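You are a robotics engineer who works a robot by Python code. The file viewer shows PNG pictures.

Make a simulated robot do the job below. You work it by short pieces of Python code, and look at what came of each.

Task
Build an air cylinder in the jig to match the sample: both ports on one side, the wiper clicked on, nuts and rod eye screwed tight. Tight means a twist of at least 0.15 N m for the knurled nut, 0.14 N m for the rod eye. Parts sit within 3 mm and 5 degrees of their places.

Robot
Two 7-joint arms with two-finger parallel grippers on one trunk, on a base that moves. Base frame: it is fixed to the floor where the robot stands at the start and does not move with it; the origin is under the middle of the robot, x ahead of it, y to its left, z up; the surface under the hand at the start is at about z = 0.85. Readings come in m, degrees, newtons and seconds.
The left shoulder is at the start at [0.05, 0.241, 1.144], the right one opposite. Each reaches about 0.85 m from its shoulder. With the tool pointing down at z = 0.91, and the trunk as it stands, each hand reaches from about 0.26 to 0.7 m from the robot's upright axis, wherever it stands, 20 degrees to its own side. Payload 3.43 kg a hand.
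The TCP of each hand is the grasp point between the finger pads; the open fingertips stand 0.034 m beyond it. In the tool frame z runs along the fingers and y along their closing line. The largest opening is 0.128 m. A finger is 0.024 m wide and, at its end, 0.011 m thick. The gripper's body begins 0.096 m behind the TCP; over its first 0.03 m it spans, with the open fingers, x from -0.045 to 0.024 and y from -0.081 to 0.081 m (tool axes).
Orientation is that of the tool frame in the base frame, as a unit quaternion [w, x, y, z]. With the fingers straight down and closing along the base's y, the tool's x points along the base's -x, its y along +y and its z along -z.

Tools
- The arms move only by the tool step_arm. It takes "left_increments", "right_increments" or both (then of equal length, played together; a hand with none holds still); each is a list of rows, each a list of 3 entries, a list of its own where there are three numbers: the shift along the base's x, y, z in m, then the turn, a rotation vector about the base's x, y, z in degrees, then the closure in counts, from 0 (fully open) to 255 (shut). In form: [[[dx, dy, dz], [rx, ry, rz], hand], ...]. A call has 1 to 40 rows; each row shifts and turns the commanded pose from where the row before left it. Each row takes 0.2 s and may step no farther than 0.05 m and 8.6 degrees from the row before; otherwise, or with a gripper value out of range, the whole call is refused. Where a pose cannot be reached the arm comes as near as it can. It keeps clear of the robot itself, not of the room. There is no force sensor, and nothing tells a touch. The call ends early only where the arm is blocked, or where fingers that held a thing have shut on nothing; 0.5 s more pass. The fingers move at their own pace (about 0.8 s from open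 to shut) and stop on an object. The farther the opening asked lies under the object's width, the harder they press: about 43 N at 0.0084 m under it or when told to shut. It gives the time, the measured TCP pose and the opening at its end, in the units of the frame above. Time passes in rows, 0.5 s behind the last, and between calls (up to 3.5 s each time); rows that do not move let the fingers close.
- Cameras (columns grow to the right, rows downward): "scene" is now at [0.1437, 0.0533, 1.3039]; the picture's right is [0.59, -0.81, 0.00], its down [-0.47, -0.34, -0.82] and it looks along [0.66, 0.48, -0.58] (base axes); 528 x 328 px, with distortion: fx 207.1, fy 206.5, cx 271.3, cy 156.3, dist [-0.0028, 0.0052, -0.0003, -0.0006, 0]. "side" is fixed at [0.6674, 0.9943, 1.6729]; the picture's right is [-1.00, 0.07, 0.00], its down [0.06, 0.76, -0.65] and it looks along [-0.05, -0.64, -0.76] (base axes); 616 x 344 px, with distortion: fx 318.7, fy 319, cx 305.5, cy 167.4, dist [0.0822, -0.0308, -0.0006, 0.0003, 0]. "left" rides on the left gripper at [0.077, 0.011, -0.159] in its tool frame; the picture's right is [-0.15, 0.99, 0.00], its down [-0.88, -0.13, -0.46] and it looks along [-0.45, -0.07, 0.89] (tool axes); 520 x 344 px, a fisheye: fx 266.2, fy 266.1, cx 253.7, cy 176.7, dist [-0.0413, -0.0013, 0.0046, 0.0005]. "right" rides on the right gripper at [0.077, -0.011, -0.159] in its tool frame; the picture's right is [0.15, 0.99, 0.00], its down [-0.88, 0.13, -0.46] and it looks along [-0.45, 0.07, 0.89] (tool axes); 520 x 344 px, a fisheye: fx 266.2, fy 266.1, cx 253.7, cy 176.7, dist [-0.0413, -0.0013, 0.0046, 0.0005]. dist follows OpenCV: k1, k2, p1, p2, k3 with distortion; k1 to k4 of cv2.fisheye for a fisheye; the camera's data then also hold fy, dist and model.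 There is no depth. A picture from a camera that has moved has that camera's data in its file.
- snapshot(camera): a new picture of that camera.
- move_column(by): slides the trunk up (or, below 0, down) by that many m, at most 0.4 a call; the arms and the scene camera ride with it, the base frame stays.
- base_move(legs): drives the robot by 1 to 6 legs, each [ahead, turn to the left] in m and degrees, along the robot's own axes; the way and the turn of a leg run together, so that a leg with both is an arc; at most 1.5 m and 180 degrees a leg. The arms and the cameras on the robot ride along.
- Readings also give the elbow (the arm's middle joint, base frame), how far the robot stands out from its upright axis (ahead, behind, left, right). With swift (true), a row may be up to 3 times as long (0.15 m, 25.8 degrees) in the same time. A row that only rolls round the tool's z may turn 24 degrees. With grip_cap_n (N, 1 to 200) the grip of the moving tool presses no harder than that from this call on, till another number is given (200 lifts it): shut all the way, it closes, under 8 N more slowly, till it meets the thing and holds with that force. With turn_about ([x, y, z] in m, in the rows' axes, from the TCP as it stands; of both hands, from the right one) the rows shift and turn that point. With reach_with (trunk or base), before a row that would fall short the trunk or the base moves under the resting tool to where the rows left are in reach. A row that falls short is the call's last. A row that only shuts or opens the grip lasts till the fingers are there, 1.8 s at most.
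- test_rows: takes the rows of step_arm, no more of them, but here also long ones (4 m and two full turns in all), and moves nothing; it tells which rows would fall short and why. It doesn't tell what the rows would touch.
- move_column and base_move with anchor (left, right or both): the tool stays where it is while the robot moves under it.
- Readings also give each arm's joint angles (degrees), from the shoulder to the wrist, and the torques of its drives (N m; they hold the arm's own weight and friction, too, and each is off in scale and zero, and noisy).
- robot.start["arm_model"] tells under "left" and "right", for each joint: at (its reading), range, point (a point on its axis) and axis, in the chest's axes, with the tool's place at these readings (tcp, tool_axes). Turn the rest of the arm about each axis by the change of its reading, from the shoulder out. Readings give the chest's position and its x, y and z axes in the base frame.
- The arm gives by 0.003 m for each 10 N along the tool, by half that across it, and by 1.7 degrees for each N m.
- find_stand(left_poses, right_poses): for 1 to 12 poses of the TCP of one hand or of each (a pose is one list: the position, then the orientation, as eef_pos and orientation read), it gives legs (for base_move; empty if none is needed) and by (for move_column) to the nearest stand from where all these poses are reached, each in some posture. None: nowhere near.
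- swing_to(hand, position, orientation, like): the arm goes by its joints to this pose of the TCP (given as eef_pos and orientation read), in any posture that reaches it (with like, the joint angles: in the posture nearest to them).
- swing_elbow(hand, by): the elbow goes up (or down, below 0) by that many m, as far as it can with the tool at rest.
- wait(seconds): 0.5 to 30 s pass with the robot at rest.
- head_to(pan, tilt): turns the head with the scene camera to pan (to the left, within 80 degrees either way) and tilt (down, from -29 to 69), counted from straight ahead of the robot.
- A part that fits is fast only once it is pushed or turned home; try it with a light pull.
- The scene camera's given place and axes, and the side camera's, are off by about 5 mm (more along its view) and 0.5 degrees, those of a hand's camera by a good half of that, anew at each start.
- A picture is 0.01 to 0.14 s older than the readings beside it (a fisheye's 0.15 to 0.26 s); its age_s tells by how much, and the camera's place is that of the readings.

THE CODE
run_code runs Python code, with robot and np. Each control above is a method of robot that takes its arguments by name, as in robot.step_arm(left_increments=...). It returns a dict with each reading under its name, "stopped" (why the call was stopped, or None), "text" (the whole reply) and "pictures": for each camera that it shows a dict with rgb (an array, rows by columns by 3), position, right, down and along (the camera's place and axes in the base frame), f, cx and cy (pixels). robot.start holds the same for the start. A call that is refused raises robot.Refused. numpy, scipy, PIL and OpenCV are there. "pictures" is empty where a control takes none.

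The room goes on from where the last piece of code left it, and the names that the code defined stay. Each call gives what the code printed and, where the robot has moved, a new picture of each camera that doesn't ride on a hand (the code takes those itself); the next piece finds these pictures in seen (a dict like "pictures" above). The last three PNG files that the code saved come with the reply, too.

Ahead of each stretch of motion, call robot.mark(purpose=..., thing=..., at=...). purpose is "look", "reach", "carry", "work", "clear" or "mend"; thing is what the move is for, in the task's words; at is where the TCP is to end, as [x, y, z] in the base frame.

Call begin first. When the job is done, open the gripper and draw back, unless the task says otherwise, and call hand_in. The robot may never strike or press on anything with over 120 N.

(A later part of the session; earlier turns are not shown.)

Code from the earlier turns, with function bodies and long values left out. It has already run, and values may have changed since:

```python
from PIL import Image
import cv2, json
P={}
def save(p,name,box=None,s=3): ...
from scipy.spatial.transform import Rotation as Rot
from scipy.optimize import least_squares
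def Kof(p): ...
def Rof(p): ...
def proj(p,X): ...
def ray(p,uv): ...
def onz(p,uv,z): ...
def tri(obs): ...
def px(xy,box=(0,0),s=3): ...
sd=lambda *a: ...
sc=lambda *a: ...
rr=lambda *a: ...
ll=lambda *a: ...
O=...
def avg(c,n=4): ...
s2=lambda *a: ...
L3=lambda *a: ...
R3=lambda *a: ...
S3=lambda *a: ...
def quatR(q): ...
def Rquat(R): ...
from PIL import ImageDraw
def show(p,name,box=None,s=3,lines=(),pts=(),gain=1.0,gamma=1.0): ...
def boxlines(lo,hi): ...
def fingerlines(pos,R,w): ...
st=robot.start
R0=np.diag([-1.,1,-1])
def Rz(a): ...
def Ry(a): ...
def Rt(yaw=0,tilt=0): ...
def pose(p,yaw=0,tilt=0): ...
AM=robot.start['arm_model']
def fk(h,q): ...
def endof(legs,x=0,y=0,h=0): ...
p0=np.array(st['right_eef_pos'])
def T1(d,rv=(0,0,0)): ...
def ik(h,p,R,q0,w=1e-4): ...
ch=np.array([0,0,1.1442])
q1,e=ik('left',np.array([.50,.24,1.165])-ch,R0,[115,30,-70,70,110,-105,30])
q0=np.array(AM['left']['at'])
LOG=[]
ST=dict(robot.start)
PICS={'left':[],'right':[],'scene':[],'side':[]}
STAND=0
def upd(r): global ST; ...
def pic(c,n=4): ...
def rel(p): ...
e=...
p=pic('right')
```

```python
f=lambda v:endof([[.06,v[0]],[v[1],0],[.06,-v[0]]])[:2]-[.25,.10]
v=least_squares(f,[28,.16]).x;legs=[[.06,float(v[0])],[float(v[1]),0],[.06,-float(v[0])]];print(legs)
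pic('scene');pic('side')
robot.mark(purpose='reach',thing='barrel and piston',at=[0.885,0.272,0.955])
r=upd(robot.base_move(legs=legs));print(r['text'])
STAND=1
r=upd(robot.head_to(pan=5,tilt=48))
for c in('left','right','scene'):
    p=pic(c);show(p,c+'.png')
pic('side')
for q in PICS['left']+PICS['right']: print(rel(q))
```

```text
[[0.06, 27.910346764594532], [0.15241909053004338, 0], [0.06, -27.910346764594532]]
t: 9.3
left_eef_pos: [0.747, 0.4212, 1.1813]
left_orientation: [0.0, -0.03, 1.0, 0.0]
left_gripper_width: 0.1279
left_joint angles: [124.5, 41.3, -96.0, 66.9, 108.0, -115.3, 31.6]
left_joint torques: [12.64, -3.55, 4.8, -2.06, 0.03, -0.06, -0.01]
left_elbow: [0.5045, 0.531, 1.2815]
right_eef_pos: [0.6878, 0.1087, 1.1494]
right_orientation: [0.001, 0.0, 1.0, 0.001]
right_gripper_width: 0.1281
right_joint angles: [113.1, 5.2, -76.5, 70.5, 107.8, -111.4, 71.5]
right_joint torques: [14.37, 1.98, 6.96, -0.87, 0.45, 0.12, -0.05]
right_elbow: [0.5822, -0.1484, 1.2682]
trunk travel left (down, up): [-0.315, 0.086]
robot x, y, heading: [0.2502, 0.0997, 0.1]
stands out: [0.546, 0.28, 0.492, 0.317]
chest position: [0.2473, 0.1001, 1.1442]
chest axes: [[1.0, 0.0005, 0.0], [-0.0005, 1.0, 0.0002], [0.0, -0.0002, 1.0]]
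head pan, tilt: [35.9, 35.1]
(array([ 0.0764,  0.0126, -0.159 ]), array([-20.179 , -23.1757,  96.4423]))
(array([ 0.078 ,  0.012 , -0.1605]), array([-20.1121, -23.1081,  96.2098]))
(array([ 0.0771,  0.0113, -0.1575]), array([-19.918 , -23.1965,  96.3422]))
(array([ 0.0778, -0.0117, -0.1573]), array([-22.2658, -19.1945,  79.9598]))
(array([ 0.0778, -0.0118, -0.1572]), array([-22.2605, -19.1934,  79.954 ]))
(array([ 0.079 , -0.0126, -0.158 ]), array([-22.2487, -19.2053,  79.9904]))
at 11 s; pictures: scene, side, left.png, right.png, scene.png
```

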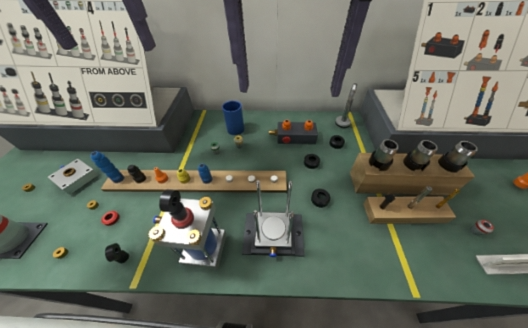

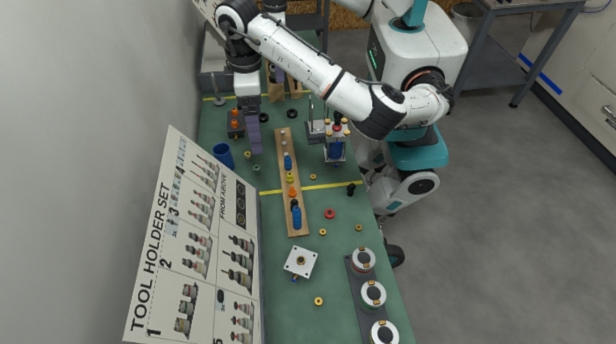

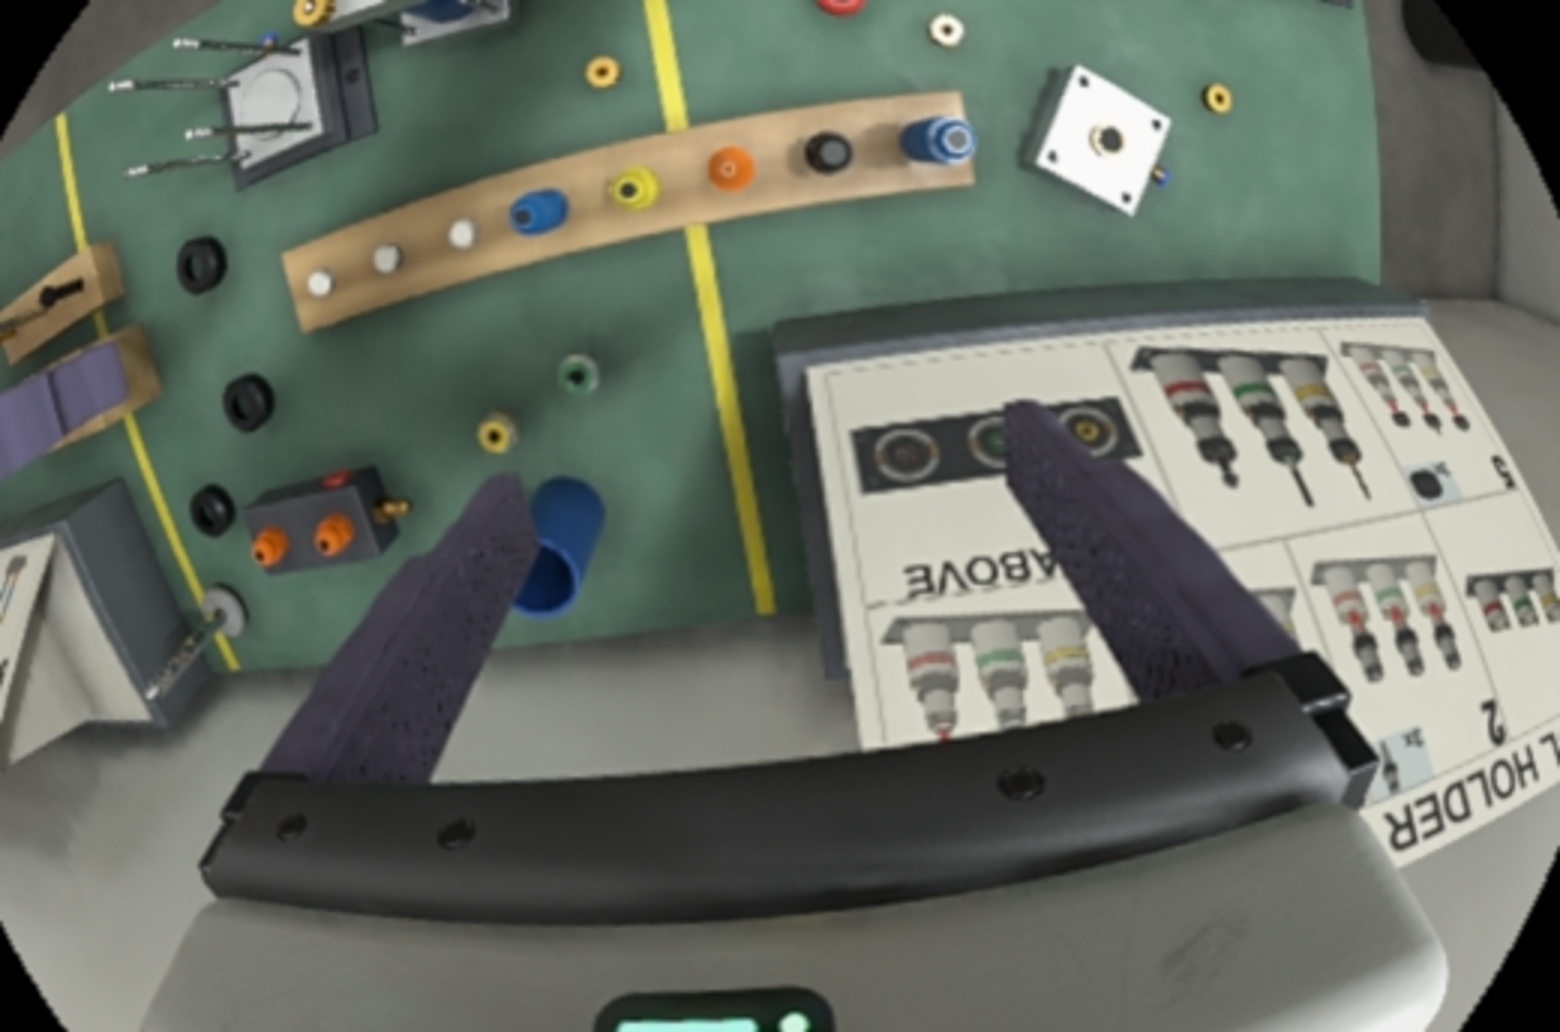

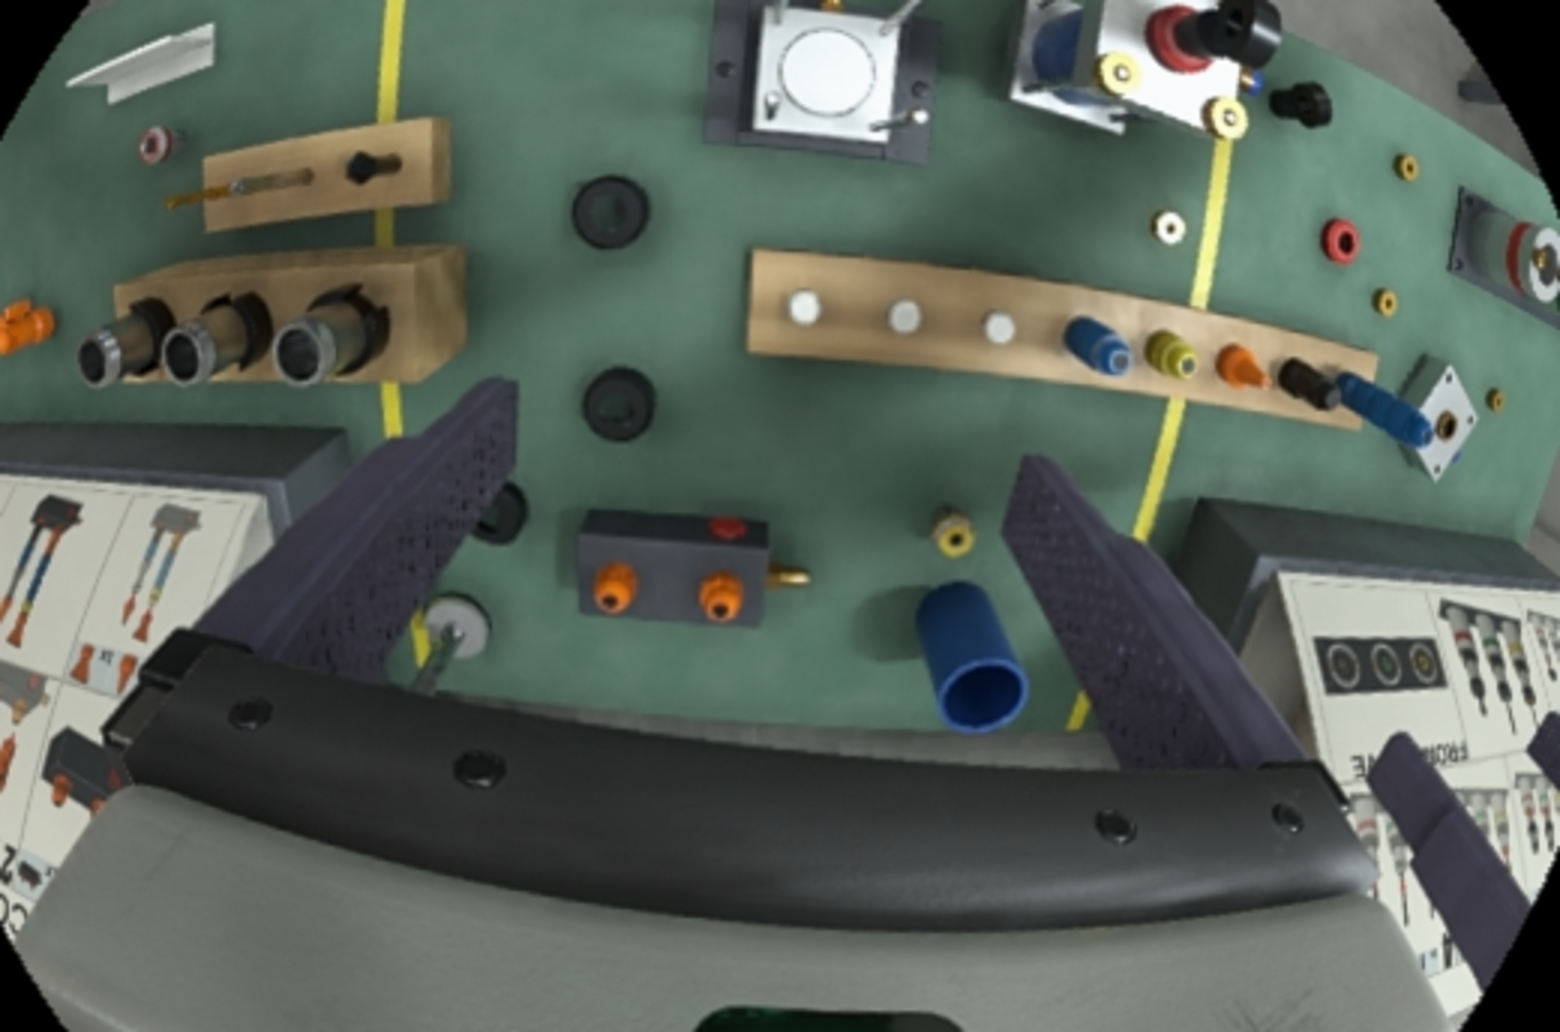

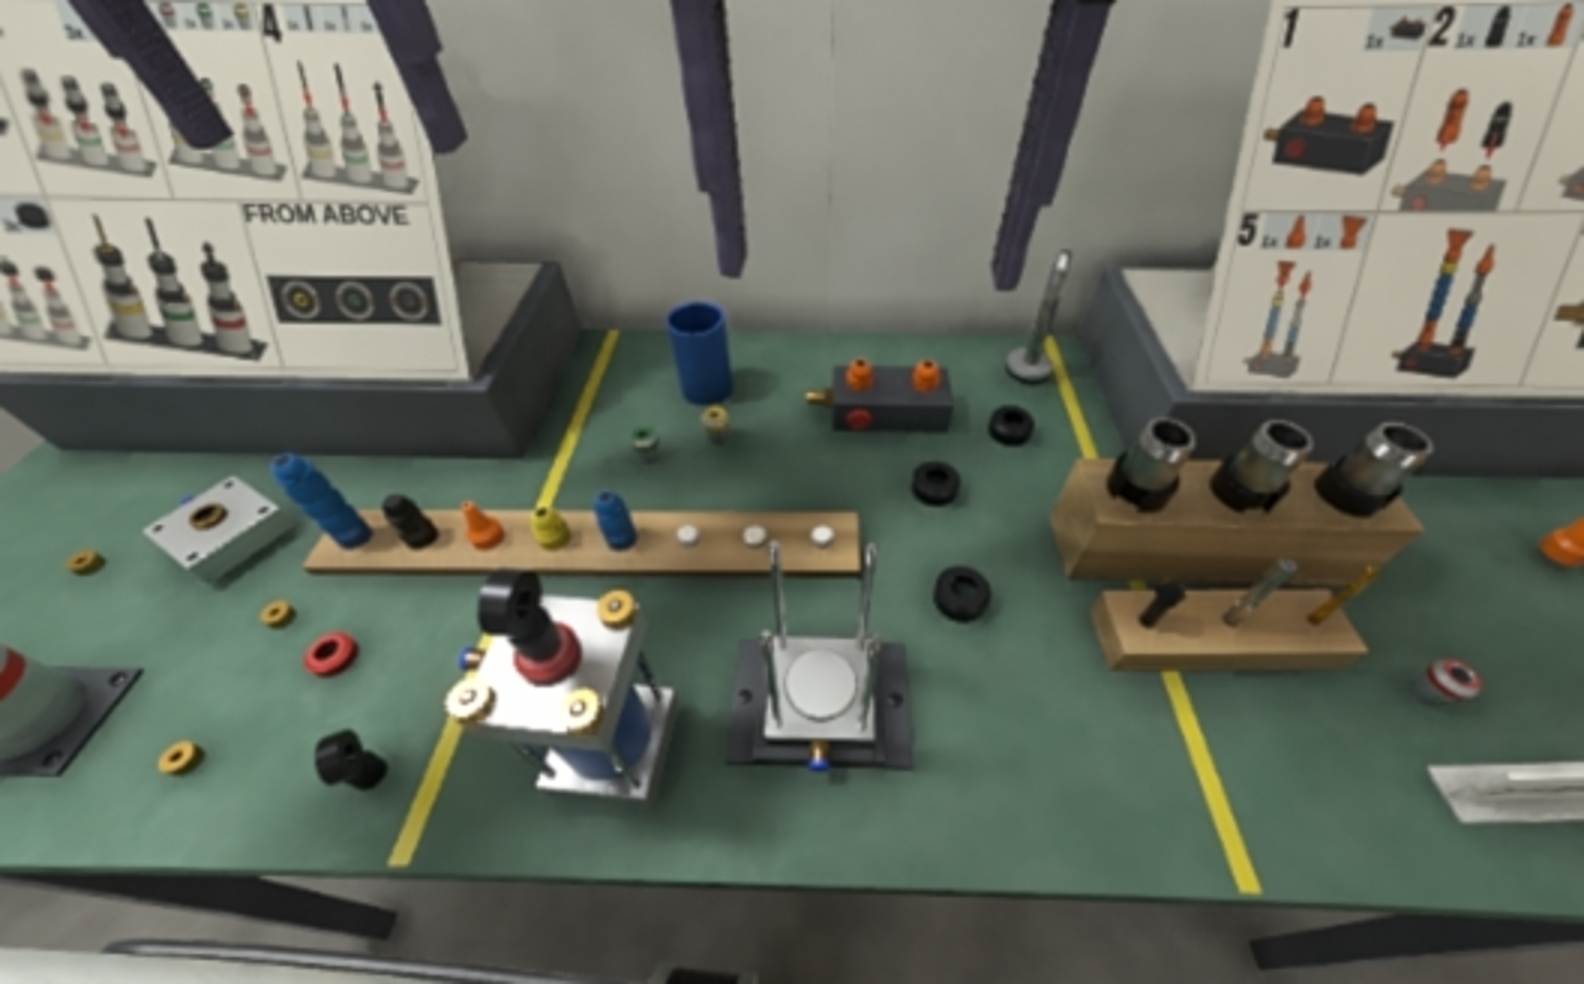

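```python
from scipy.ndimage import map_coordinates, gaussian_filter1d
import time
V={};PR={}
def var(n,v,s=None):
    V[n]=np.atleast_1d(np.array(v,float)).copy()
    PR[n]=(V[n].copy(),np.broadcast_to(np.array(1.0 if s is None else s,float),V[n].shape).copy())
dg=np.pi/180
for c,(a,b) in dict(left=(.003,.3),right=(.003,.3),scene=(.006,.5),side=(.008,.5)).items(): var('m_'+c,np.zeros(6),[a]*3+[b*dg]*3)
for s in range(6): var('st%d'%s,np.zeros(3),[1e-6]*3 if s==0 else [.004,.004,.4*dg])
PSIG=[.0005]*3+[.07*dg]*3
def rv(v): return cv2.Rodrigues(np.asarray(v,float))[0]
def pname(p): return 'p_%s%d'%(p['cam'],p['i'])
def campose(p,usepic=True):
    if 'R' not in p: p['R']=Rof(p)
    n=pname(p)
    if n not in V: var(n,np.zeros(6),PSIG)
    m=V['m_'+p['cam']];s=V['st%d'%(0 if p['cam']=='side' else p['stand'])];e=V[n]*usepic
    t=p['position']+p['R']@m[:3]+e[:3];R=rv(e[3:])@p['R']@rv(m[3:])
    Rs=rv([0,0,s[2]]);c=np.array([.56,.125,0])
    return Rs@(t-c)+c+[s[0],s[1],0],Rs@R
def C(p,usepic=True):
    t,R=campose(p,usepic);q=dict(p);q.update(position=t,right=R[:,0],down=R[:,1],along=R[:,2]);q.pop('R');return q
OBS={}  # key-> dict(deps, f)
def pdeps(p): campose(p);return ['m_'+p['cam'],'st%d'%(0 if p['cam']=='side' else p['stand']),pname(p)]
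def addpt(p,name,uv,sig=.5):
    OBS[(pname(p),name)]=dict(deps=pdeps(p)+[name],f=lambda:(proj(C(p),V[name])[0]-uv)/sig)
def solve(keys=None,free=None,it=5,rob=2.0,verbose=False):
    obs=[OBS[k] for k in (keys if keys is not None else OBS)]
    names=sorted({d for o in obs for d in o['deps'] if free is None or d in free})
    obs=[o for o in obs if any(d in names for d in o['deps'])]
    off=np.cumsum([0]+[len(V[n]) for n in names]);ix={n:np.arange(off[i],off[i+1]) for i,n in enumerate(names)}
    for _ in range(it):
        H=np.zeros((off[-1],)*2);g=np.zeros(off[-1])
        for n in names:
            H[ix[n],ix[n]]+=1/PR[n][1]**2;g[ix[n]]+=(V[n]-PR[n][0])/PR[n][1]**2
        for o in obs:
            r=o['f']();J=[];I=[]
            for d in o['deps']:
                if d not in ix: continue
                for j in range(len(V[d])):
                    V[d][j]+=1e-6;J.append((o['f']()-r)/1e-6);V[d][j]-=1e-6;I.append(ix[d][j])
            J=np.array(J).T;w=o.get('w',1)/(1+(r/rob)**2) if _ or it==1 or o.get('w') else np.ones(len(r))
            H[np.ix_(I,I)]+=J.T@(J*w[:,None]);g[I]+=J.T@(w*r)
        dx=-np.linalg.solve(H,g)
        for n in names: V[n]+=dx[ix[n]]
    sd_=np.sqrt(np.diag(np.linalg.inv(H)))
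    return {n:sd_[ix[n]] for n in names}
PT={k:[(PICS[c][0],uv) for c,uv in v] for k,v in O.items() if k not in('eyetop','sampletop','pistonbase')}
def ap(p,d,box=(0,0),s=3):
    for k,uv in d.items(): PT.setdefault(k,[]).append((p,px(uv,box,s)))
ap(PICS['left'][0],dict(tln=(581,437),trn=(119,567),tc=(1292,310)))
ap(PICS['right'][0],dict(tln=(1276,401),trn=(511,314)))
ap(PICS['scene'][0],dict(tln=(741,592),trn=(1377,912),tc=(440,441),trf=(1337,482),tlf=(948,380)))
ap(PICS['side'][0],dict(tln=(913,608),trn=(764,145),trf=(115,197),yc=(339,468),gc=(383,538),o1=(272,246),o2=(272,304)),(180,60),5)
ap(PICS['left'][1],dict(nutA=(808,441),nutB=(1105,409),nutC=(1101,255),nutD=(1307,439),wiper=(1025,373),head=(1218,505),w2=(597,587),w3=(675,575),w1=(525,598),tln=(831,190),trn=(177,361),tc=(1441,186),rod_nr=(325,481),rod_nl=(410,464),rod_fr=(362,571),yc=(700,729),gc=(777,693)))
ap(PICS['left'][2],dict(nutA=(602,71),nutB=(947,29),nutD=(1219,97),head=(1110,139),w1=(319,283),w2=(386,258),w3=(462,234),rod_nr=(110,86),rod_nl=(175,43),rod_fr=(125,172),rod_fl=(186,134),tlf=(766,612),trn=(61,115),trf=(235,669),pistontop=(149,695),yc=(494,436),gc=(577,375),o1=(262,552),o2=(328,541)))
ap(PICS['right'][2],dict(nutA=(1170,228),nutB=(1387,302),nutC=(1409,167),nutD=(1497,400),wiper=(1345,242),head=(1448,426),w1=(805,307),w2=(905,317),w3=(1000,328),rod_fr=(771,111),rod_fl=(924,117),barrel=(981,694),yc=(956,539),o1=(611,598),o2=(721,604),tlf=(1074,729)))
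ap(PICS['scene'][2],dict(nutB=(275,611),nutC=(178,756),nutD=(82,560),wiper=(328,650),head=(206,514),w1=(822,535),w2=(755,535),w3=(688,535),rod_fr=(872,547),rod_fl=(773,545),rod_nr=(877,642),rod_nl=(765,638),barrel=(697,319),pistontop=(1064,254),tln=(398,864),trn=(1251,891),tlf=(615,331),trf=(1049,338),yc=(715,414),gc=(644,434),o1=(928,365),o2=(860,364)))
for k,v in PT.items():
    var(k,tri(v)[0])
    for p,uv in v: addpt(p,k,uv)
t0=time.time();SD=solve();print(time.time()-t0)
for n in V:
    if n in SD:
        if n[:2] in('m_','p_'): print(n,np.round(V[n][:3]*1e3,1),np.round(V[n][3:]/dg,2),np.round(SD[n][:3]*1e3,1))
        else: print(n,V[n],np.round(SD[n]*1e3,1))
print('rms',np.sqrt(np.mean(np.concatenate([o['f']() for o in OBS.values()])**2))*.5)
```

```text
0.7013142108917236
m_left [ 1.5 -2.7 -1.8] [-0.13 -0.32  0.24] [1.9 1.9 1.9]
m_right [-2.2  2.2  4.7] [-0.17 -0.16 -0.1 ] [1.9 1.9 2. ]
m_scene [ 1.7 -2.4 -7.1] [-0.5  -0.36  0.09] [1.9 2.2 1.9]
m_side [-3.4 -4.5 -3.1] [ 0.11 -0.12 -0.04] [4.1 4.5 4. ]
st0 [-0. -0. -0.] [0. 0. 0.]
st1 [0.0012 0.0006 0.0016] [1.3 1.  1.5]
nutA [0.6016 0.3398 0.8622] [2.2 2.2 2.8]
p_side0 [ 0. -0.  0.] [-0. -0.  0.] [0.5 0.5 0.5]
p_left0 [ 0.  -0.2 -0.1] [-0.02  0.01 -0.  ] [0.5 0.5 0.5]
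p_left1 [-0.1  0.1 -0. ] [ 0.02 -0.01 -0.01] [0.5 0.5 0.4]
p_left2 [-0.1  0.1  0.1] [-0.01 -0.   -0.01] [0.5 0.5 0.5]
p_right2 [ 0.2 -0.  -0.1] [ 0.   -0.01 -0.01] [0.5 0.5 0.5]
nutB [0.5918 0.5434 0.8623] [2.3 2.5 2.8]
p_scene0 [0.  0.  0.1] [ 0.02 -0.02 -0.01] [0.5 0.5 0.5]
p_right0 [-0.  0.  0.] [-0.01  0.    0.01] [0.5 0.5 0.5]
p_scene2 [-0.1 -0.  -0. ] [-0.01  0.04  0.01] [0.5 0.5 0.5]
nutC [0.4871 0.5363 0.8625] [2.1 2.4 2.8]
nutD [0.6223 0.7309 0.862 ] [2.6 3.  3. ]
wiper [0.5646 0.483  0.8646] [2.2 2.4 2.8]
head [0.6594 0.6336 0.8874] [2.5 2.7 2.8]
rod_nr [0.5393 0.0909 1.0056] [2.1 1.9 2.5]
rod_nl [0.5361 0.1453 1.0062] [2.  1.9 2.4]
rod_fr [0.5945 0.0946 1.0043] [2.2 2.  2.5]
rod_fl [0.5898 0.149  1.0069] [2.1 2.  2.4]
barrel [0.8895 0.2685 0.9409] [3.1 2.5 2.9]
pistontop [ 0.9449 -0.072   0.9923] [3.6 2.9 3. ]
w1 [0.6965 0.1303 0.8705] [2.5 2.2 2.9]
w2 [0.6916 0.186  0.8709] [2.5 2.2 2.8]
w3 [0.6871 0.2419 0.8703] [2.4 2.2 2.8]
tln [0.443  0.3665 0.8523] [1.9 2.1 2.8]
trn [ 0.4767 -0.1429  0.8488] [2.2 2.4 3.3]
tc [0.4076 0.8753 0.8571] [2.6 4.6 4.7]
trf [ 1.019  -0.1086  0.848 ] [4.1 3.3 3.7]
tlf [0.9829 0.4017 0.8518] [3.8 2.9 3.6]
yc [0.8167 0.2433 0.8843] [2.8 2.4 2.9]
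gc [0.7856 0.3045 0.8826] [2.8 2.4 3. ]
o1 [0.8703 0.0439 0.9137] [3.2 2.6 3.2]
o2 [0.866  0.1083 0.9126] [3.1 2.5 3.1]
rms 0.37377776604762464
at 11 s; pictures: none, as the robot has not moved
```

```python
sc2,r2,l2=C(PICS['scene'][2]),C(PICS['right'][2]),C(PICS['left'][2])
print(tri([(sc2,px((1196,388))),(r2,px((262,495))),(l2,px((55,535)))]))
X=tri([(sc2,px((1196,388))),(r2,px((262,495)))])[0]
v=ray(sc2,px((1272,0)));n=Rz(3.8)@[0,1,0];print(sc2['position']+v*((X-sc2['position'])@n)/(v@n))
CMD={'left':dict(p=np.array([.749,.42,1.18]),R=Rt(3.6),g=0),'right':dict(p=np.array([.689,.108,1.15]),R=Rt(0),g=0)}
def cnt(w): return int(round(np.clip(255*(1-w/.128),0,255)))
def curve(pts,rad):
    pts=[np.array(p,float) for p in pts];out=[pts[0]]
    for i in range(1,len(pts)-1):
        a,b,c=pts[i-1:i+2];la,lc=np.linalg.norm(a-b),np.linalg.norm(c-b)
        ra=min(rad,la*(.5 if i>1 else .8));rc=min(rad,lc*(.5 if i<len(pts)-2 else .8))
        A=b+(a-b)/max(la,1e-9)*ra;Cc=b+(c-b)/max(lc,1e-9)*rc
        out+=[(1-t)**2*A+2*t*(1-t)*b+t*t*Cc for t in np.linspace(0,1,15)]
    out.append(pts[-1]);out=np.array(out);s=np.r_[0,np.cumsum(np.linalg.norm(np.diff(out,axis=0),axis=1)+1e-12)]
    return out,s
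def ease(n,k=2):
    w=np.minimum(1,np.minimum(np.arange(1,n+1),np.arange(n,0,-1))/(k+1));return np.r_[0,np.cumsum(w)/w.sum()]
def plan(h,pts,R=None,g=None,step=.04,rad=.04,n=None,dyaw=None,rw=(0,1),gw=(0,.7),c0=None,astep=8.):
    c=c0 or CMD[h];cv,s=curve([c['p']]+list(pts),rad)
    tot=np.array([0,0,dyaw*dg]) if dyaw is not None else (Rot.from_matrix(R@c['R'].T).as_rotvec() if R is not None else np.zeros(3))
    g=c['g'] if g is None else g
    for m in ([n] if n else range(1,200)):
        u=ease(m);Pn=np.stack([np.interp(u*s[-1],s,cv[:,i]) for i in range(3)],1)
        ur=np.clip((u-rw[0])/(rw[1]-rw[0]),0,1)
        if np.linalg.norm(np.diff(Pn,axis=0),axis=1).max()<=step and np.diff(u).max()*s[-1]<=step*1.05 and np.diff(ur).max()*np.linalg.norm(tot)/dg<=astep: break
    return [[(Pn[i+1]-Pn[i]).tolist(),(tot/dg*(ur[i+1]-ur[i])).tolist(),int(g if u[i+1]>gw[0] else c['g'])] for i in range(m)]
def after(c,rows):
    c=dict(c)
    for d,r,g in rows: c['p']=c['p']+d;c['R']=rv(np.array(r)*dg)@c['R'];c['g']=g
    return c
def status(h):
    c=CMD[h];R=quatR(ST[h+'_orientation'])
    print(h,'t',ST['t'],'cmd',c['p'],'err mm',np.round((np.array(ST[h+'_eef_pos'])-c['p'])*1e3,1),'deg',np.round(Rot.from_matrix(R@c['R'].T).as_rotvec(degrees=True),2),'w',ST[h+'_gripper_width'],'\n   q',ST[h+'_joint angles'],'tau',ST[h+'_joint torques'],'chest z',ST['chest position'][2])
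def run(left=None,right=None,test=True,quiet=False,**kw):
    a={}
    if left: a['left_increments']=left
    if right: a['right_increments']=right
    if test:
        t=robot.test_rows(**a)['text']
        if 'every row is in reach' not in t: raise Exception(t)
    r=upd(robot.step_arm(**a,**kw))
    for h,rows in(('left',left),('right',right)):
        if rows:
            CMD[h]=after(CMD[h],rows)
            if not quiet: status(h)
    ST['cmd']={h:dict(CMD[h]) for h in CMD}
    if r['stopped']: raise Exception(r['text'])
    return r
def both(la,ra):
    n=max(len(plan('left',**la)),len(plan('right',**ra)));return plan('left',n=n,**la),plan('right',n=n,**ra)
RP=Rt(4,15)
Lr,Rr=both(dict(pts=[(.80,.285,1.11),(.878,.2685,1.0)],R=Rt(4),g=cnt(.078),rad=.06),dict(pts=[(.80,-.05,1.09),(.90,-.075,1.02)],R=RP,g=cnt(.045),rad=.06))
print(len(Lr),robot.test_rows(left_increments=Lr,right_increments=Rr)['text'])
```

```text
(array([ 0.8183, -0.1705,  0.9462]), array([-0.5026,  0.4337, -0.5056,  0.5229, -0.1569, -0.4456]))
[ 0.9547 -0.159   1.1822]
11 every row is in reach
at 11 s; pictures: scene, side
```

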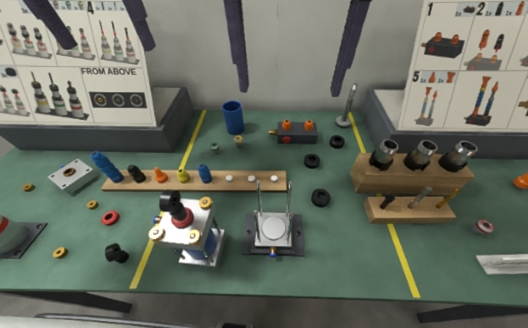

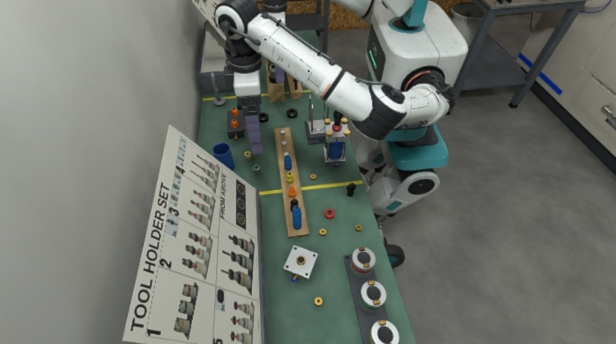

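```python
robot.mark(purpose='reach',thing='barrel (left hand) and piston rod (right hand)',at=[0.8895,0.2685,0.945])
run(Lr,Rr)
def montage(ims,name='m.png',cols=None):
    cols=cols or len(ims);rows=[ims[i:i+cols] for i in range(0,len(ims),cols)]
    W=max(sum(i.width for i in r) for r in rows);H=sum(max(i.height for i in r) for r in rows)
    M=Image.new('RGB',(W,H));y=0
    for r in rows:
        x=0
        for i in r: M.paste(i,(x,y));x+=i.width
        y+=max(i.height for i in r)
    M.save(name)
pl,pr,ps=pic('left'),pic('right'),pic('scene')
print(rel(pl),rel(pr))
show(C(pl),'left.png',(0,0,520,270),2.5,pts=[V[k] for k in PT]);show(C(pr),'right.png',(0,0,520,270),2.5,pts=[V[k] for k in PT])
```

```text
left t 13.3 cmd [0.878  0.2685 1.    ] err mm [-2.6 -0.3  1.3] deg [ 0.   -0.11 -0.1 ] w 0.0785 
   q [104.3, 11.0, -106.1, 38.4, 109.0, -92.9, 29.7] tau [17.19, 0.24, 3.28, -2.32, -0.08, 0.05, 0.02] chest z 1.1442
right t 13.3 cmd [ 0.9   -0.075  1.02 ] err mm [ 0.6  0.4 -0.6] deg [-0.29  0.16 -0.11] w 0.0451 
   q [100.8, 21.5, -90.0, 56.7, 88.4, -86.3, 31.4] tau [18.11, 0.42, 6.9, 0.04, 0.08, 0.28, 0.02] chest z 1.1442
(array([ 0.0775,  0.0126, -0.1589]), array([-20.0448, -23.293 ,  96.3985])) (array([ 0.0788, -0.0109, -0.1584]), array([-22.563 , -19.2921,  79.9087]))
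at 13 s; pictures: scene, side, left.png, right.png
```

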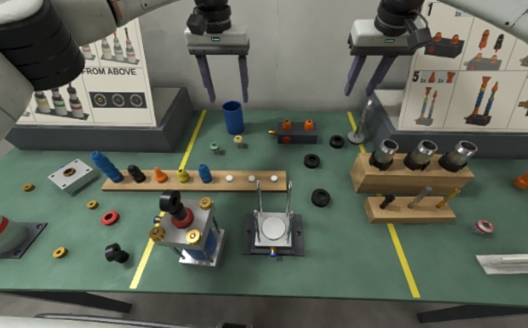

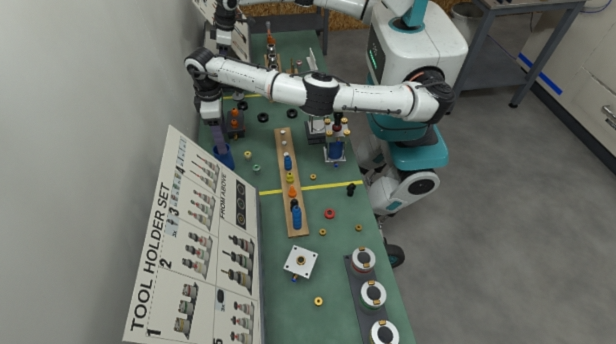

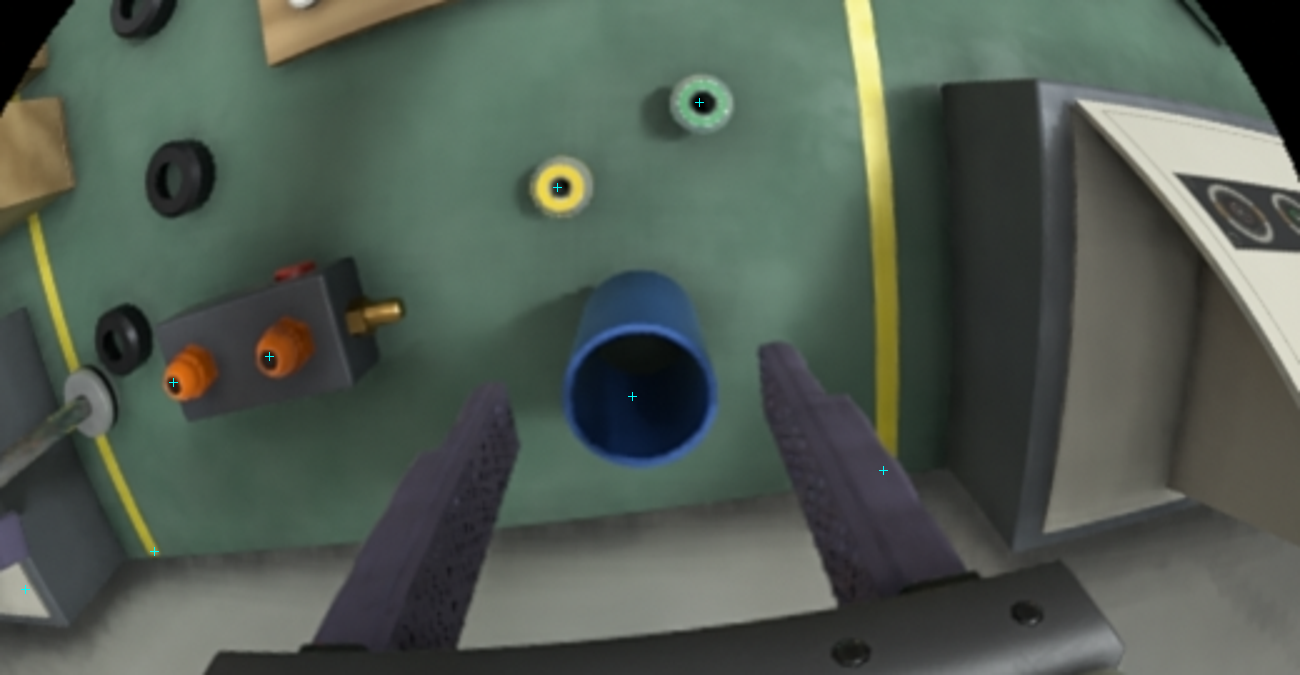

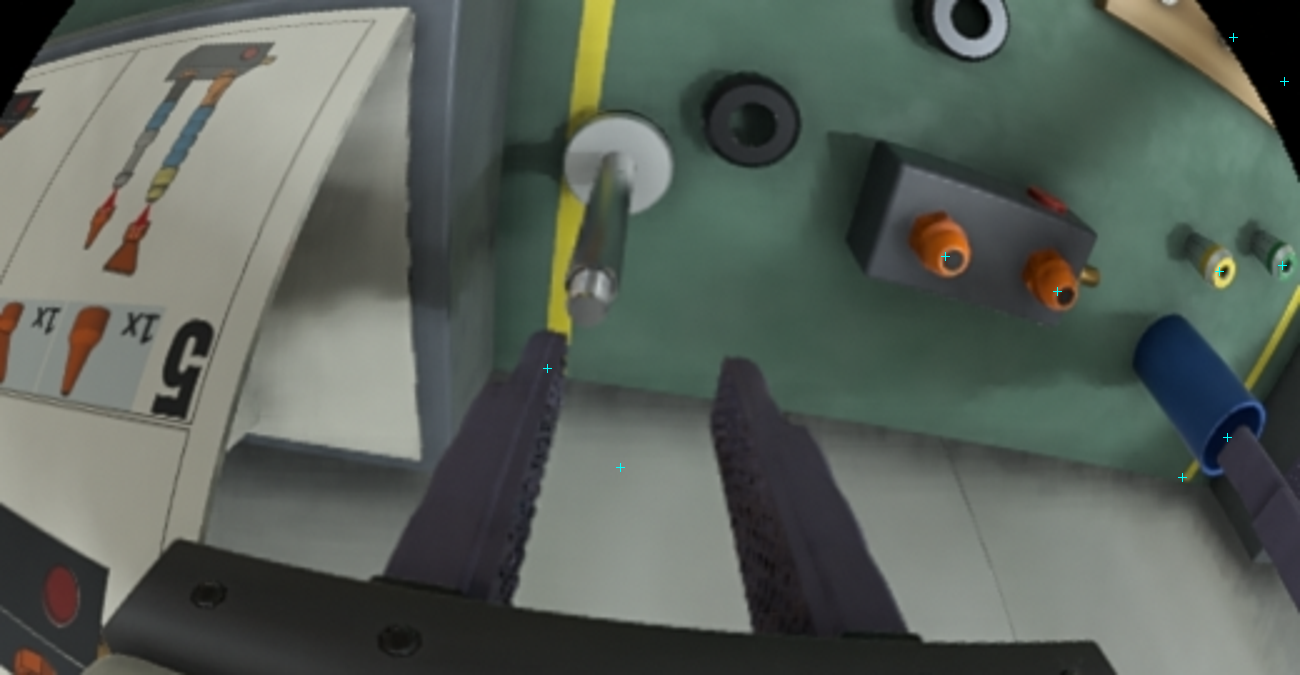

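```python
pr2=pic('right');ps2=pic('scene');pd=pic('side')
print(np.abs(pr2['f32']-pr['f32']).max(),ST['t'])
print('base',onz(C(pr),px((618,163),(0,0),2.5),.862),'top',onz(C(pr),px((587,309),(0,0),2.5),.992))
print('base scene',onz(C(ps),(355,137),.862),onz(C(PICS['scene'][2]),(343,120.5),.862))
montage([show(PICS['scene'][2],None,(310,50,410,170),5,gamma=.8),show(ps,None,(310,50,410,170),5,gamma=.8),show(pr,None,(200,30,300,150),5,gamma=.8)])
```

```text
3.25 13.3
base [ 0.8867 -0.0933  0.862 ] top [ 0.8877 -0.0931  0.992 ]
base scene [ 0.875  -0.0997  0.862 ] [ 0.9507 -0.0741  0.862 ]
at 13 s; pictures: m.png
```

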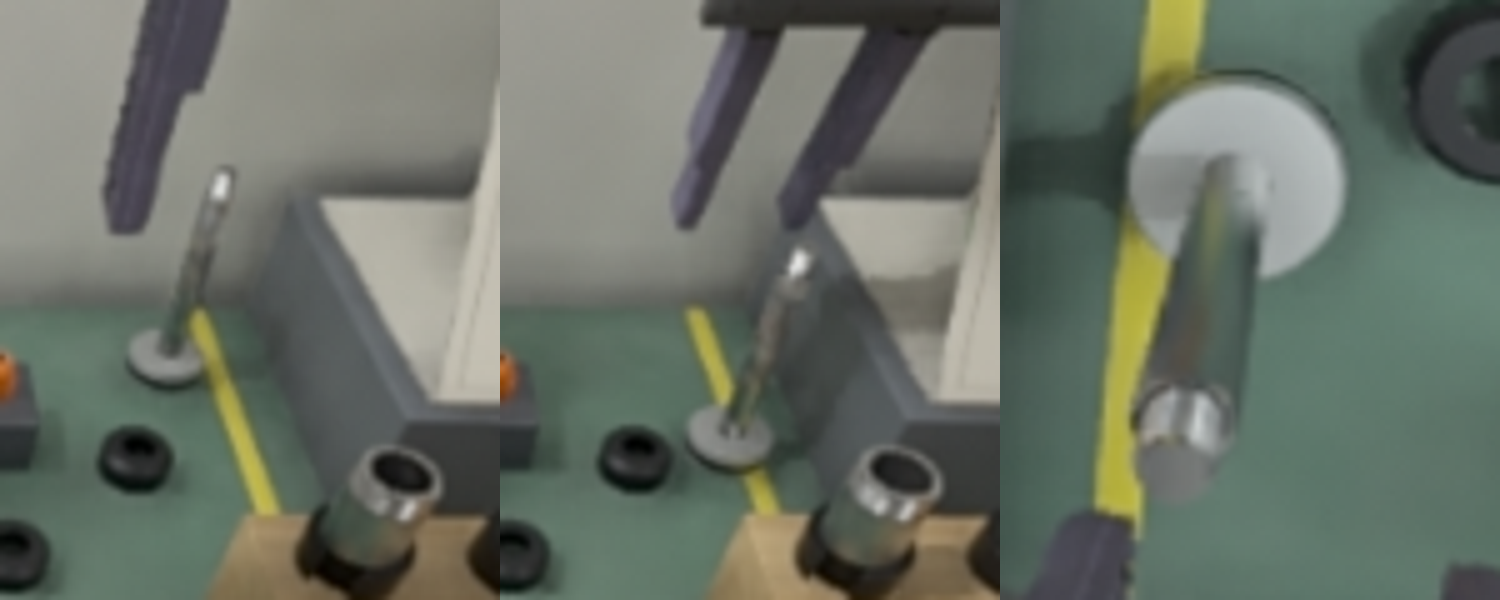

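```python
print([q['age_s'] for q in PICS['right']],[q['age_s'] for q in PICS['scene']])
upd(robot.wait(seconds=0.5));status('left');status('right')
pr3=pic('right');ps3=pic('scene');pl3=pic('left')
print(pr['position'],pr3['position'],pl['position'],pl3['position'])
montage([show(ps3,None,(310,50,410,170),5,gamma=.8),show(pr3,None,(180,10,280,130),5,gamma=.8)])
print(np.abs(pl3['f32']-pl['f32']).max())
```

```text
[0.158, 0.166, 0.158, 0.152, 0.152] [0.032, 0.04, 0.033, 0.026, 0.026]
left t 13.9 cmd [0.878  0.2685 1.    ] err mm [-2.6 -0.1  1.6] deg [ 0.12 -0.23 -0.1 ] w 0.0785 
   q [104.4, 11.1, -106.1, 38.6, 109.0, -92.9, 29.8] tau [17.0, 0.12, 3.51, -2.42, 0.03, -0.05, -0.02] chest z 1.1442
right t 13.9 cmd [ 0.9   -0.075  1.02 ] err mm [ 0.5  0.6 -0.3] deg [-0.28  0.04 -0.11] w 0.0451 
   q [100.9, 21.5, -90.0, 56.9, 88.4, -86.2, 31.6] tau [17.93, 0.0, 6.95, -0.56, 0.23, 0.19, -0.04] chest z 1.1442
[ 0.7849 -0.0928  1.1524] [ 0.7849 -0.093   1.1524] [0.7969 0.2755 1.16  ] [0.7969 0.2754 1.1602]
107.25
at 14 s; pictures: scene, side, m.png
```

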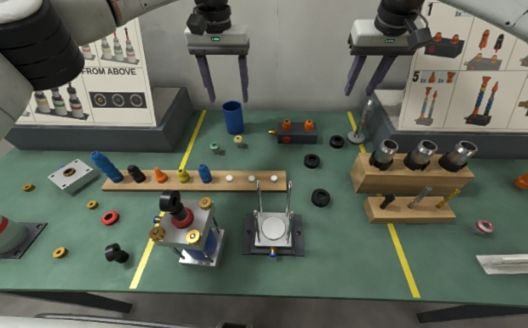

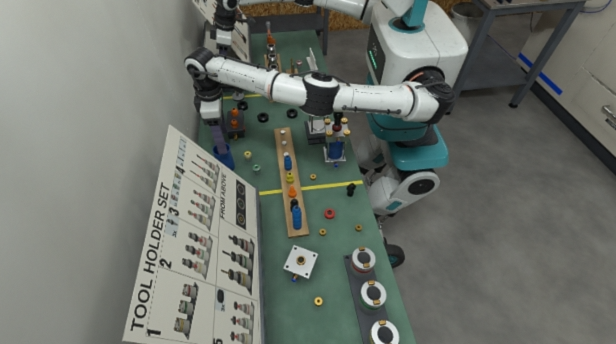

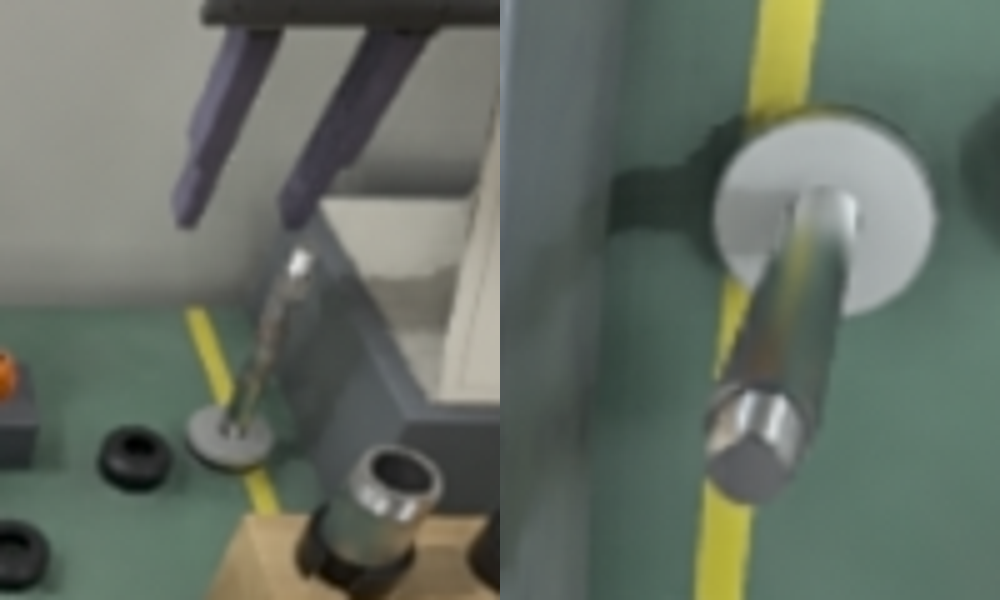

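```python
def circ(c,r,z=None,n=36,a0=0,a1=360):
    a=np.radians(np.linspace(a0,a1,n,endpoint=(a1-a0)<360));z=c[2] if z is None else z
    return np.c_[c[0]+r*np.cos(a),c[1]+r*np.sin(a),np.full(n,z)]
def closed(L): return np.r_[L,L[:1]]
def edges(p,X,W=3.,chan=None,sign=0,minc=4,cl=True):
    uv=proj(C(p),X)
    T=(np.roll(uv,-1,0)-np.roll(uv,1,0)) if cl else np.gradient(uv,axis=0)
    N=np.c_[-T[:,1],T[:,0]];N/=np.linalg.norm(N,axis=1)[:,None]   # outward for ccw-from-above curves
    s=np.arange(-W-1.5,W+1.51,.125)
    Q=uv[:,None]+s[None,:,None]*N[:,None]
    if 'spl' not in p:
        from scipy.ndimage import spline_filter
        p['spl']=[spline_filter(p['f32'][...,k],3).astype(np.float32) for k in range(3)]
    I=np.stack([map_coordinates(p['spl'][k],[Q[...,1],Q[...,0]],order=3,prefilter=False,mode='nearest') for k in range(3)],-1)
    G=gaussian_filter1d(I,3,axis=1,order=1)*8
    S=np.linalg.norm(G,axis=2)/1.732 if chan is None else (G@np.array(chan,float))
    if chan is not None: S=S*sign if sign else np.abs(S)
    m=np.abs(s)<=W;k=np.argmax(np.where(m,S*(1-.3*(s/W)**2),-1e9),1)
    ar=np.arange(len(k))
    for _ in range(6):
        k=np.clip(k,1,len(s)-2);k=k+(S[ar,k+1]>S[ar,k]).astype(int)-(S[ar,k-1]>S[ar,k]).astype(int)
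    k=np.clip(k,1,len(s)-2)
    a,b,c=S[ar,k-1],S[ar,k],S[ar,k+1];d=s[k]+.125*np.clip(.5*(a-c)/(a-2*b+c-1e-9),-1,1)
    h,w=p['f32'].shape[:2]
    ok=(b>minc)&(np.abs(d)<W)&(uv[:,0]>3)&(uv[:,1]>3)&(uv[:,0]<w-4)&(uv[:,1]<h-4)
    return uv+d[:,None]*N,N,ok
NOM={}
for h,sg in(('left',1),('right',-1)):
    al=np.array([-.4513,-.0672*sg,.8898]);al/=np.linalg.norm(al);ri=np.cross([0,0,-1.],al);ri/=np.linalg.norm(ri);ri*=np.sign(ri[1])
    NOM[h]=(np.array([.077,.0114*sg,-.159]),np.stack([ri,np.cross(al,ri),al],1))
def toolpose(p,usepic=True):
    t,R=campose(p,usepic);m=V['m_'+p['cam']];Rn=R@rv(m[3:]).T;tn=t-Rn@m[:3]
    Rt_=Rn@NOM[p['cam']][1].T;return tn-Rt_@NOM[p['cam']][0],Rt_
def gmask(p,uv,mar=.002):
    if p['cam'] not in NOM: return np.ones(len(uv),bool)
    t,R=toolpose(p);q=C(p);o=R.T@(q['position']-t);v=np.atleast_2d(ray(q,uv))@R;w=p['rd'][p['cam']+'_gripper_width']/2
    ok=np.ones(len(uv),bool)
    for lo,hi in[((-.012,w,-.1),(.012,w+.011,.034)),((-.012,-w-.011,-.1),(.012,-w,.034)),((-.012,w,-.1),(.012,w+.018,-.002)),((-.012,-w-.018,-.1),(.012,-w,-.002)),((-.045,-.08,-.2),(.024,.08,-.096))]:
        a=(np.array(lo)-mar-o)/v;b=(np.array(hi)+mar-o)/v
        ok&=~(np.minimum(a,b).max(1)<np.maximum(a,b).min(1))
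    return ok
def addedge(p,key,fn,deps,W=3.,sel=None,sig=.3,neff=8,gm=True,**kw):
    X=fn();E,N,ok=edges(p,X,W,**kw)
    if gm: ok&=gmask(p,E)
    if sel is not None: ok&=sel(X) if callable(sel) else sel
    OBS.pop((pname(p),key),None)
    if ok.sum()<3: return 0
    OBS[(pname(p),key)]=dict(deps=pdeps(p)+deps,f=lambda:np.sum((proj(C(p),fn()[ok])-E[ok])*N[ok],1)/sig,w=min(1,neff/len(X)),E=E[ok],fn=fn,sig=sig)
    return int(ok.sum())
def near(p,c,cs=.2):
    o=C(p)['position']
    return lambda X:np.sum((X[:,:2]-c[:2])*(o[:2]-X[:,:2]),1)/np.linalg.norm(X[:,:2]-c[:2],axis=1)/np.linalg.norm(o[:2]-X[:,:2],axis=1)>cs
def far(p,c,cs=0): 
    f=near(p,c,cs);return lambda X:~f(X)
def view(p,X,hw=40,s=5,lines=None,E=True,**kw):
    u=proj(C(p),X)[0];hw=np.broadcast_to(hw,2);box=(int(u[0]-hw[0]),int(u[1]-hw[1]),int(u[0]-hw[0])+2*hw[0],int(u[1]-hw[1])+2*hw[1])
    os_=[o for k,o in OBS.items() if k[0]==pname(p) and 'E' in o]
    im=show(C(p),None,box,s,lines=[o['fn']() for o in os_] if lines is None else lines,**kw);d=ImageDraw.Draw(im)
    if E and lines is None:
      for o in os_:
        for x,y in (o['E']-box[:2]+.5)*s-.5: d.rectangle([x-1,y-1,x+1,y+1],fill=(255,255,0))
    return im
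def rep(names):
    for n in names:
        if n[:2] in('m_','p_'): print(n,np.round(V[n][:3]*1e3,1),np.round(V[n][3:]/dg,2),np.round(SD.get(n,np.zeros(3))[:3]*1e3,1))
        else: print(n,V[n],np.round(SD.get(n,0)*1e3,1))
def blob(p,name,rad,polarity=-1,sig=.3,R=5):
    # centre of a small round dark/bright spot near the predicted place
    q=C(p);u=proj(q,V[name])[0];h,w=p['f32'].shape[:2]
    if not(8<u[0]<w-8 and 8<u[1]<h-8) or not gmask(p,u[None],.005)[0]: return None
    g=p['f32'].mean(2);best=None
    ins=proj(q,np.r_[circ(V[name],rad*.3,n=8),circ(V[name],rad*.7,n=16)])-u;out=proj(q,circ(V[name],rad*1.4,n=24))-u
    c=u.copy()
    for R_,stp in((R,.5),(.5,.05)):
        D=np.array([(a,b) for a in np.arange(-R_,R_+.01,stp) for b in np.arange(-R_,R_+.01,stp)])+c
        sm=lambda o:map_coordinates(g,[(D[:,None]+o)[...,1],(D[:,None]+o)[...,0]],order=1).mean(1)
        c=D[np.argmax(polarity*(sm(ins)-sm(out)))]
    addpt(p,name,c,sig);return np.round(c-u,1)
for p in(pl3,pr3):
    print([(k,blob(p,k,r)) for k,r in(('yc',.004),('gc',.005),('o1',.0045),('o2',.0045))])
for k in list(OBS):
    if k[1]=='barrel': OBS[k]['w']=.3
var('barR',[.025,.022],.003);var('ztab',.851,.01)
var('pist',[.878,-.098],.05);var('pistG',[.0215,.862,.005,.992],[.003,.005,.001,.003])
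addpt(pr3,'tmp',np.zeros(2));OBS.pop((pname(pr3),'tmp'))
V['pist'][:]=onz(C(pr3),px((750-500,466),(180,10),5),.992)[:2]
for W in(5,2.5,1.5):
    for p in(pl3,PICS['right'][2],PICS['left'][2],PICS['scene'][2]):
        addedge(p,'bo',lambda:circ(V['barrel'],V['barR'][0]),['barrel','barR'],W,chan=(0,-1,1),sign=-1,sel=far(p,V['barrel']))
        if p is pl3: addedge(p,'bi',lambda:circ(V['barrel'],V['barR'][1]),['barrel','barR'],W,chan=(0,.5,.5),sign=1)
        addedge(p,'bb',lambda:circ(V['barrel'],V['barR'][0],V['ztab'][0]),['barrel','barR','ztab'],W,chan=(0,-1,1),sign=-1,sel=near(p,V['barrel']))
    addedge(pr3,'pd',lambda:circ(V['pist'],V['pistG'][0],V['pistG'][1]),['pist','pistG'],W,chan=(.33,.33,.33),sign=-1,minc=12)
    addedge(pr3,'pt',lambda:circ(V['pist'],V['pistG'][2],V['pistG'][3]),['pist','pistG'],min(W,2),minc=3,neff=4)
    SD=solve()
rep(['m_left','m_right','st1',pname(pl3),pname(pr3),'barrel','barR','ztab','pist','pistG'])
print(toolpose(pl3)[0],toolpose(pr3)[0])
montage([view(pl3,V['barrel']-[0,0,.02],50,5),view(pr3,[*V['pist'],.94],50,5)])
```

```text
[('yc', array([1.2, 0.2])), ('gc', array([1. , 0.2])), ('o1', array([0.1, 1.2])), ('o2', array([-0.5,  1.7]))]
[('yc', array([1.8, 0.2])), ('gc', None), ('o1', array([2.8, 1.3])), ('o2', array([2.9, 2. ]))]
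m_left [ 1.  -3.9 -2.3] [-0.05 -0.28  0.2 ] [1.7 1.7 1.6]
m_right [-1.3  1.2  5.2] [-0.18 -0.14 -0.2 ] [1.7 1.7 1.7]
st1 [0.0001 0.0006 0.0005] [1.  0.9 1.5]
p_left4 [-0.2  0.   0. ] [ 0.03  0.04 -0.03] [0.4 0.4 0.5]
p_right5 [ 0.2 -0.2 -0.2] [-0.03 -0.01 -0.04] [0.5 0.5 0.5]
barrel [0.8867 0.2707 0.9427] [2.1 2.1 2.1]
barR [0.028  0.0249] [0.2 0.2]
ztab [0.8548] [2.2]
pist [ 0.8716 -0.0993] [2.4 2.1]
pistG [0.0238 0.8633 0.0051 0.9915] [0.4 3.8 0.2 2.1]
[0.8745 0.2701 1.0014] [ 0.8997 -0.0737  1.0185]
at 14 s; pictures: m.png
```

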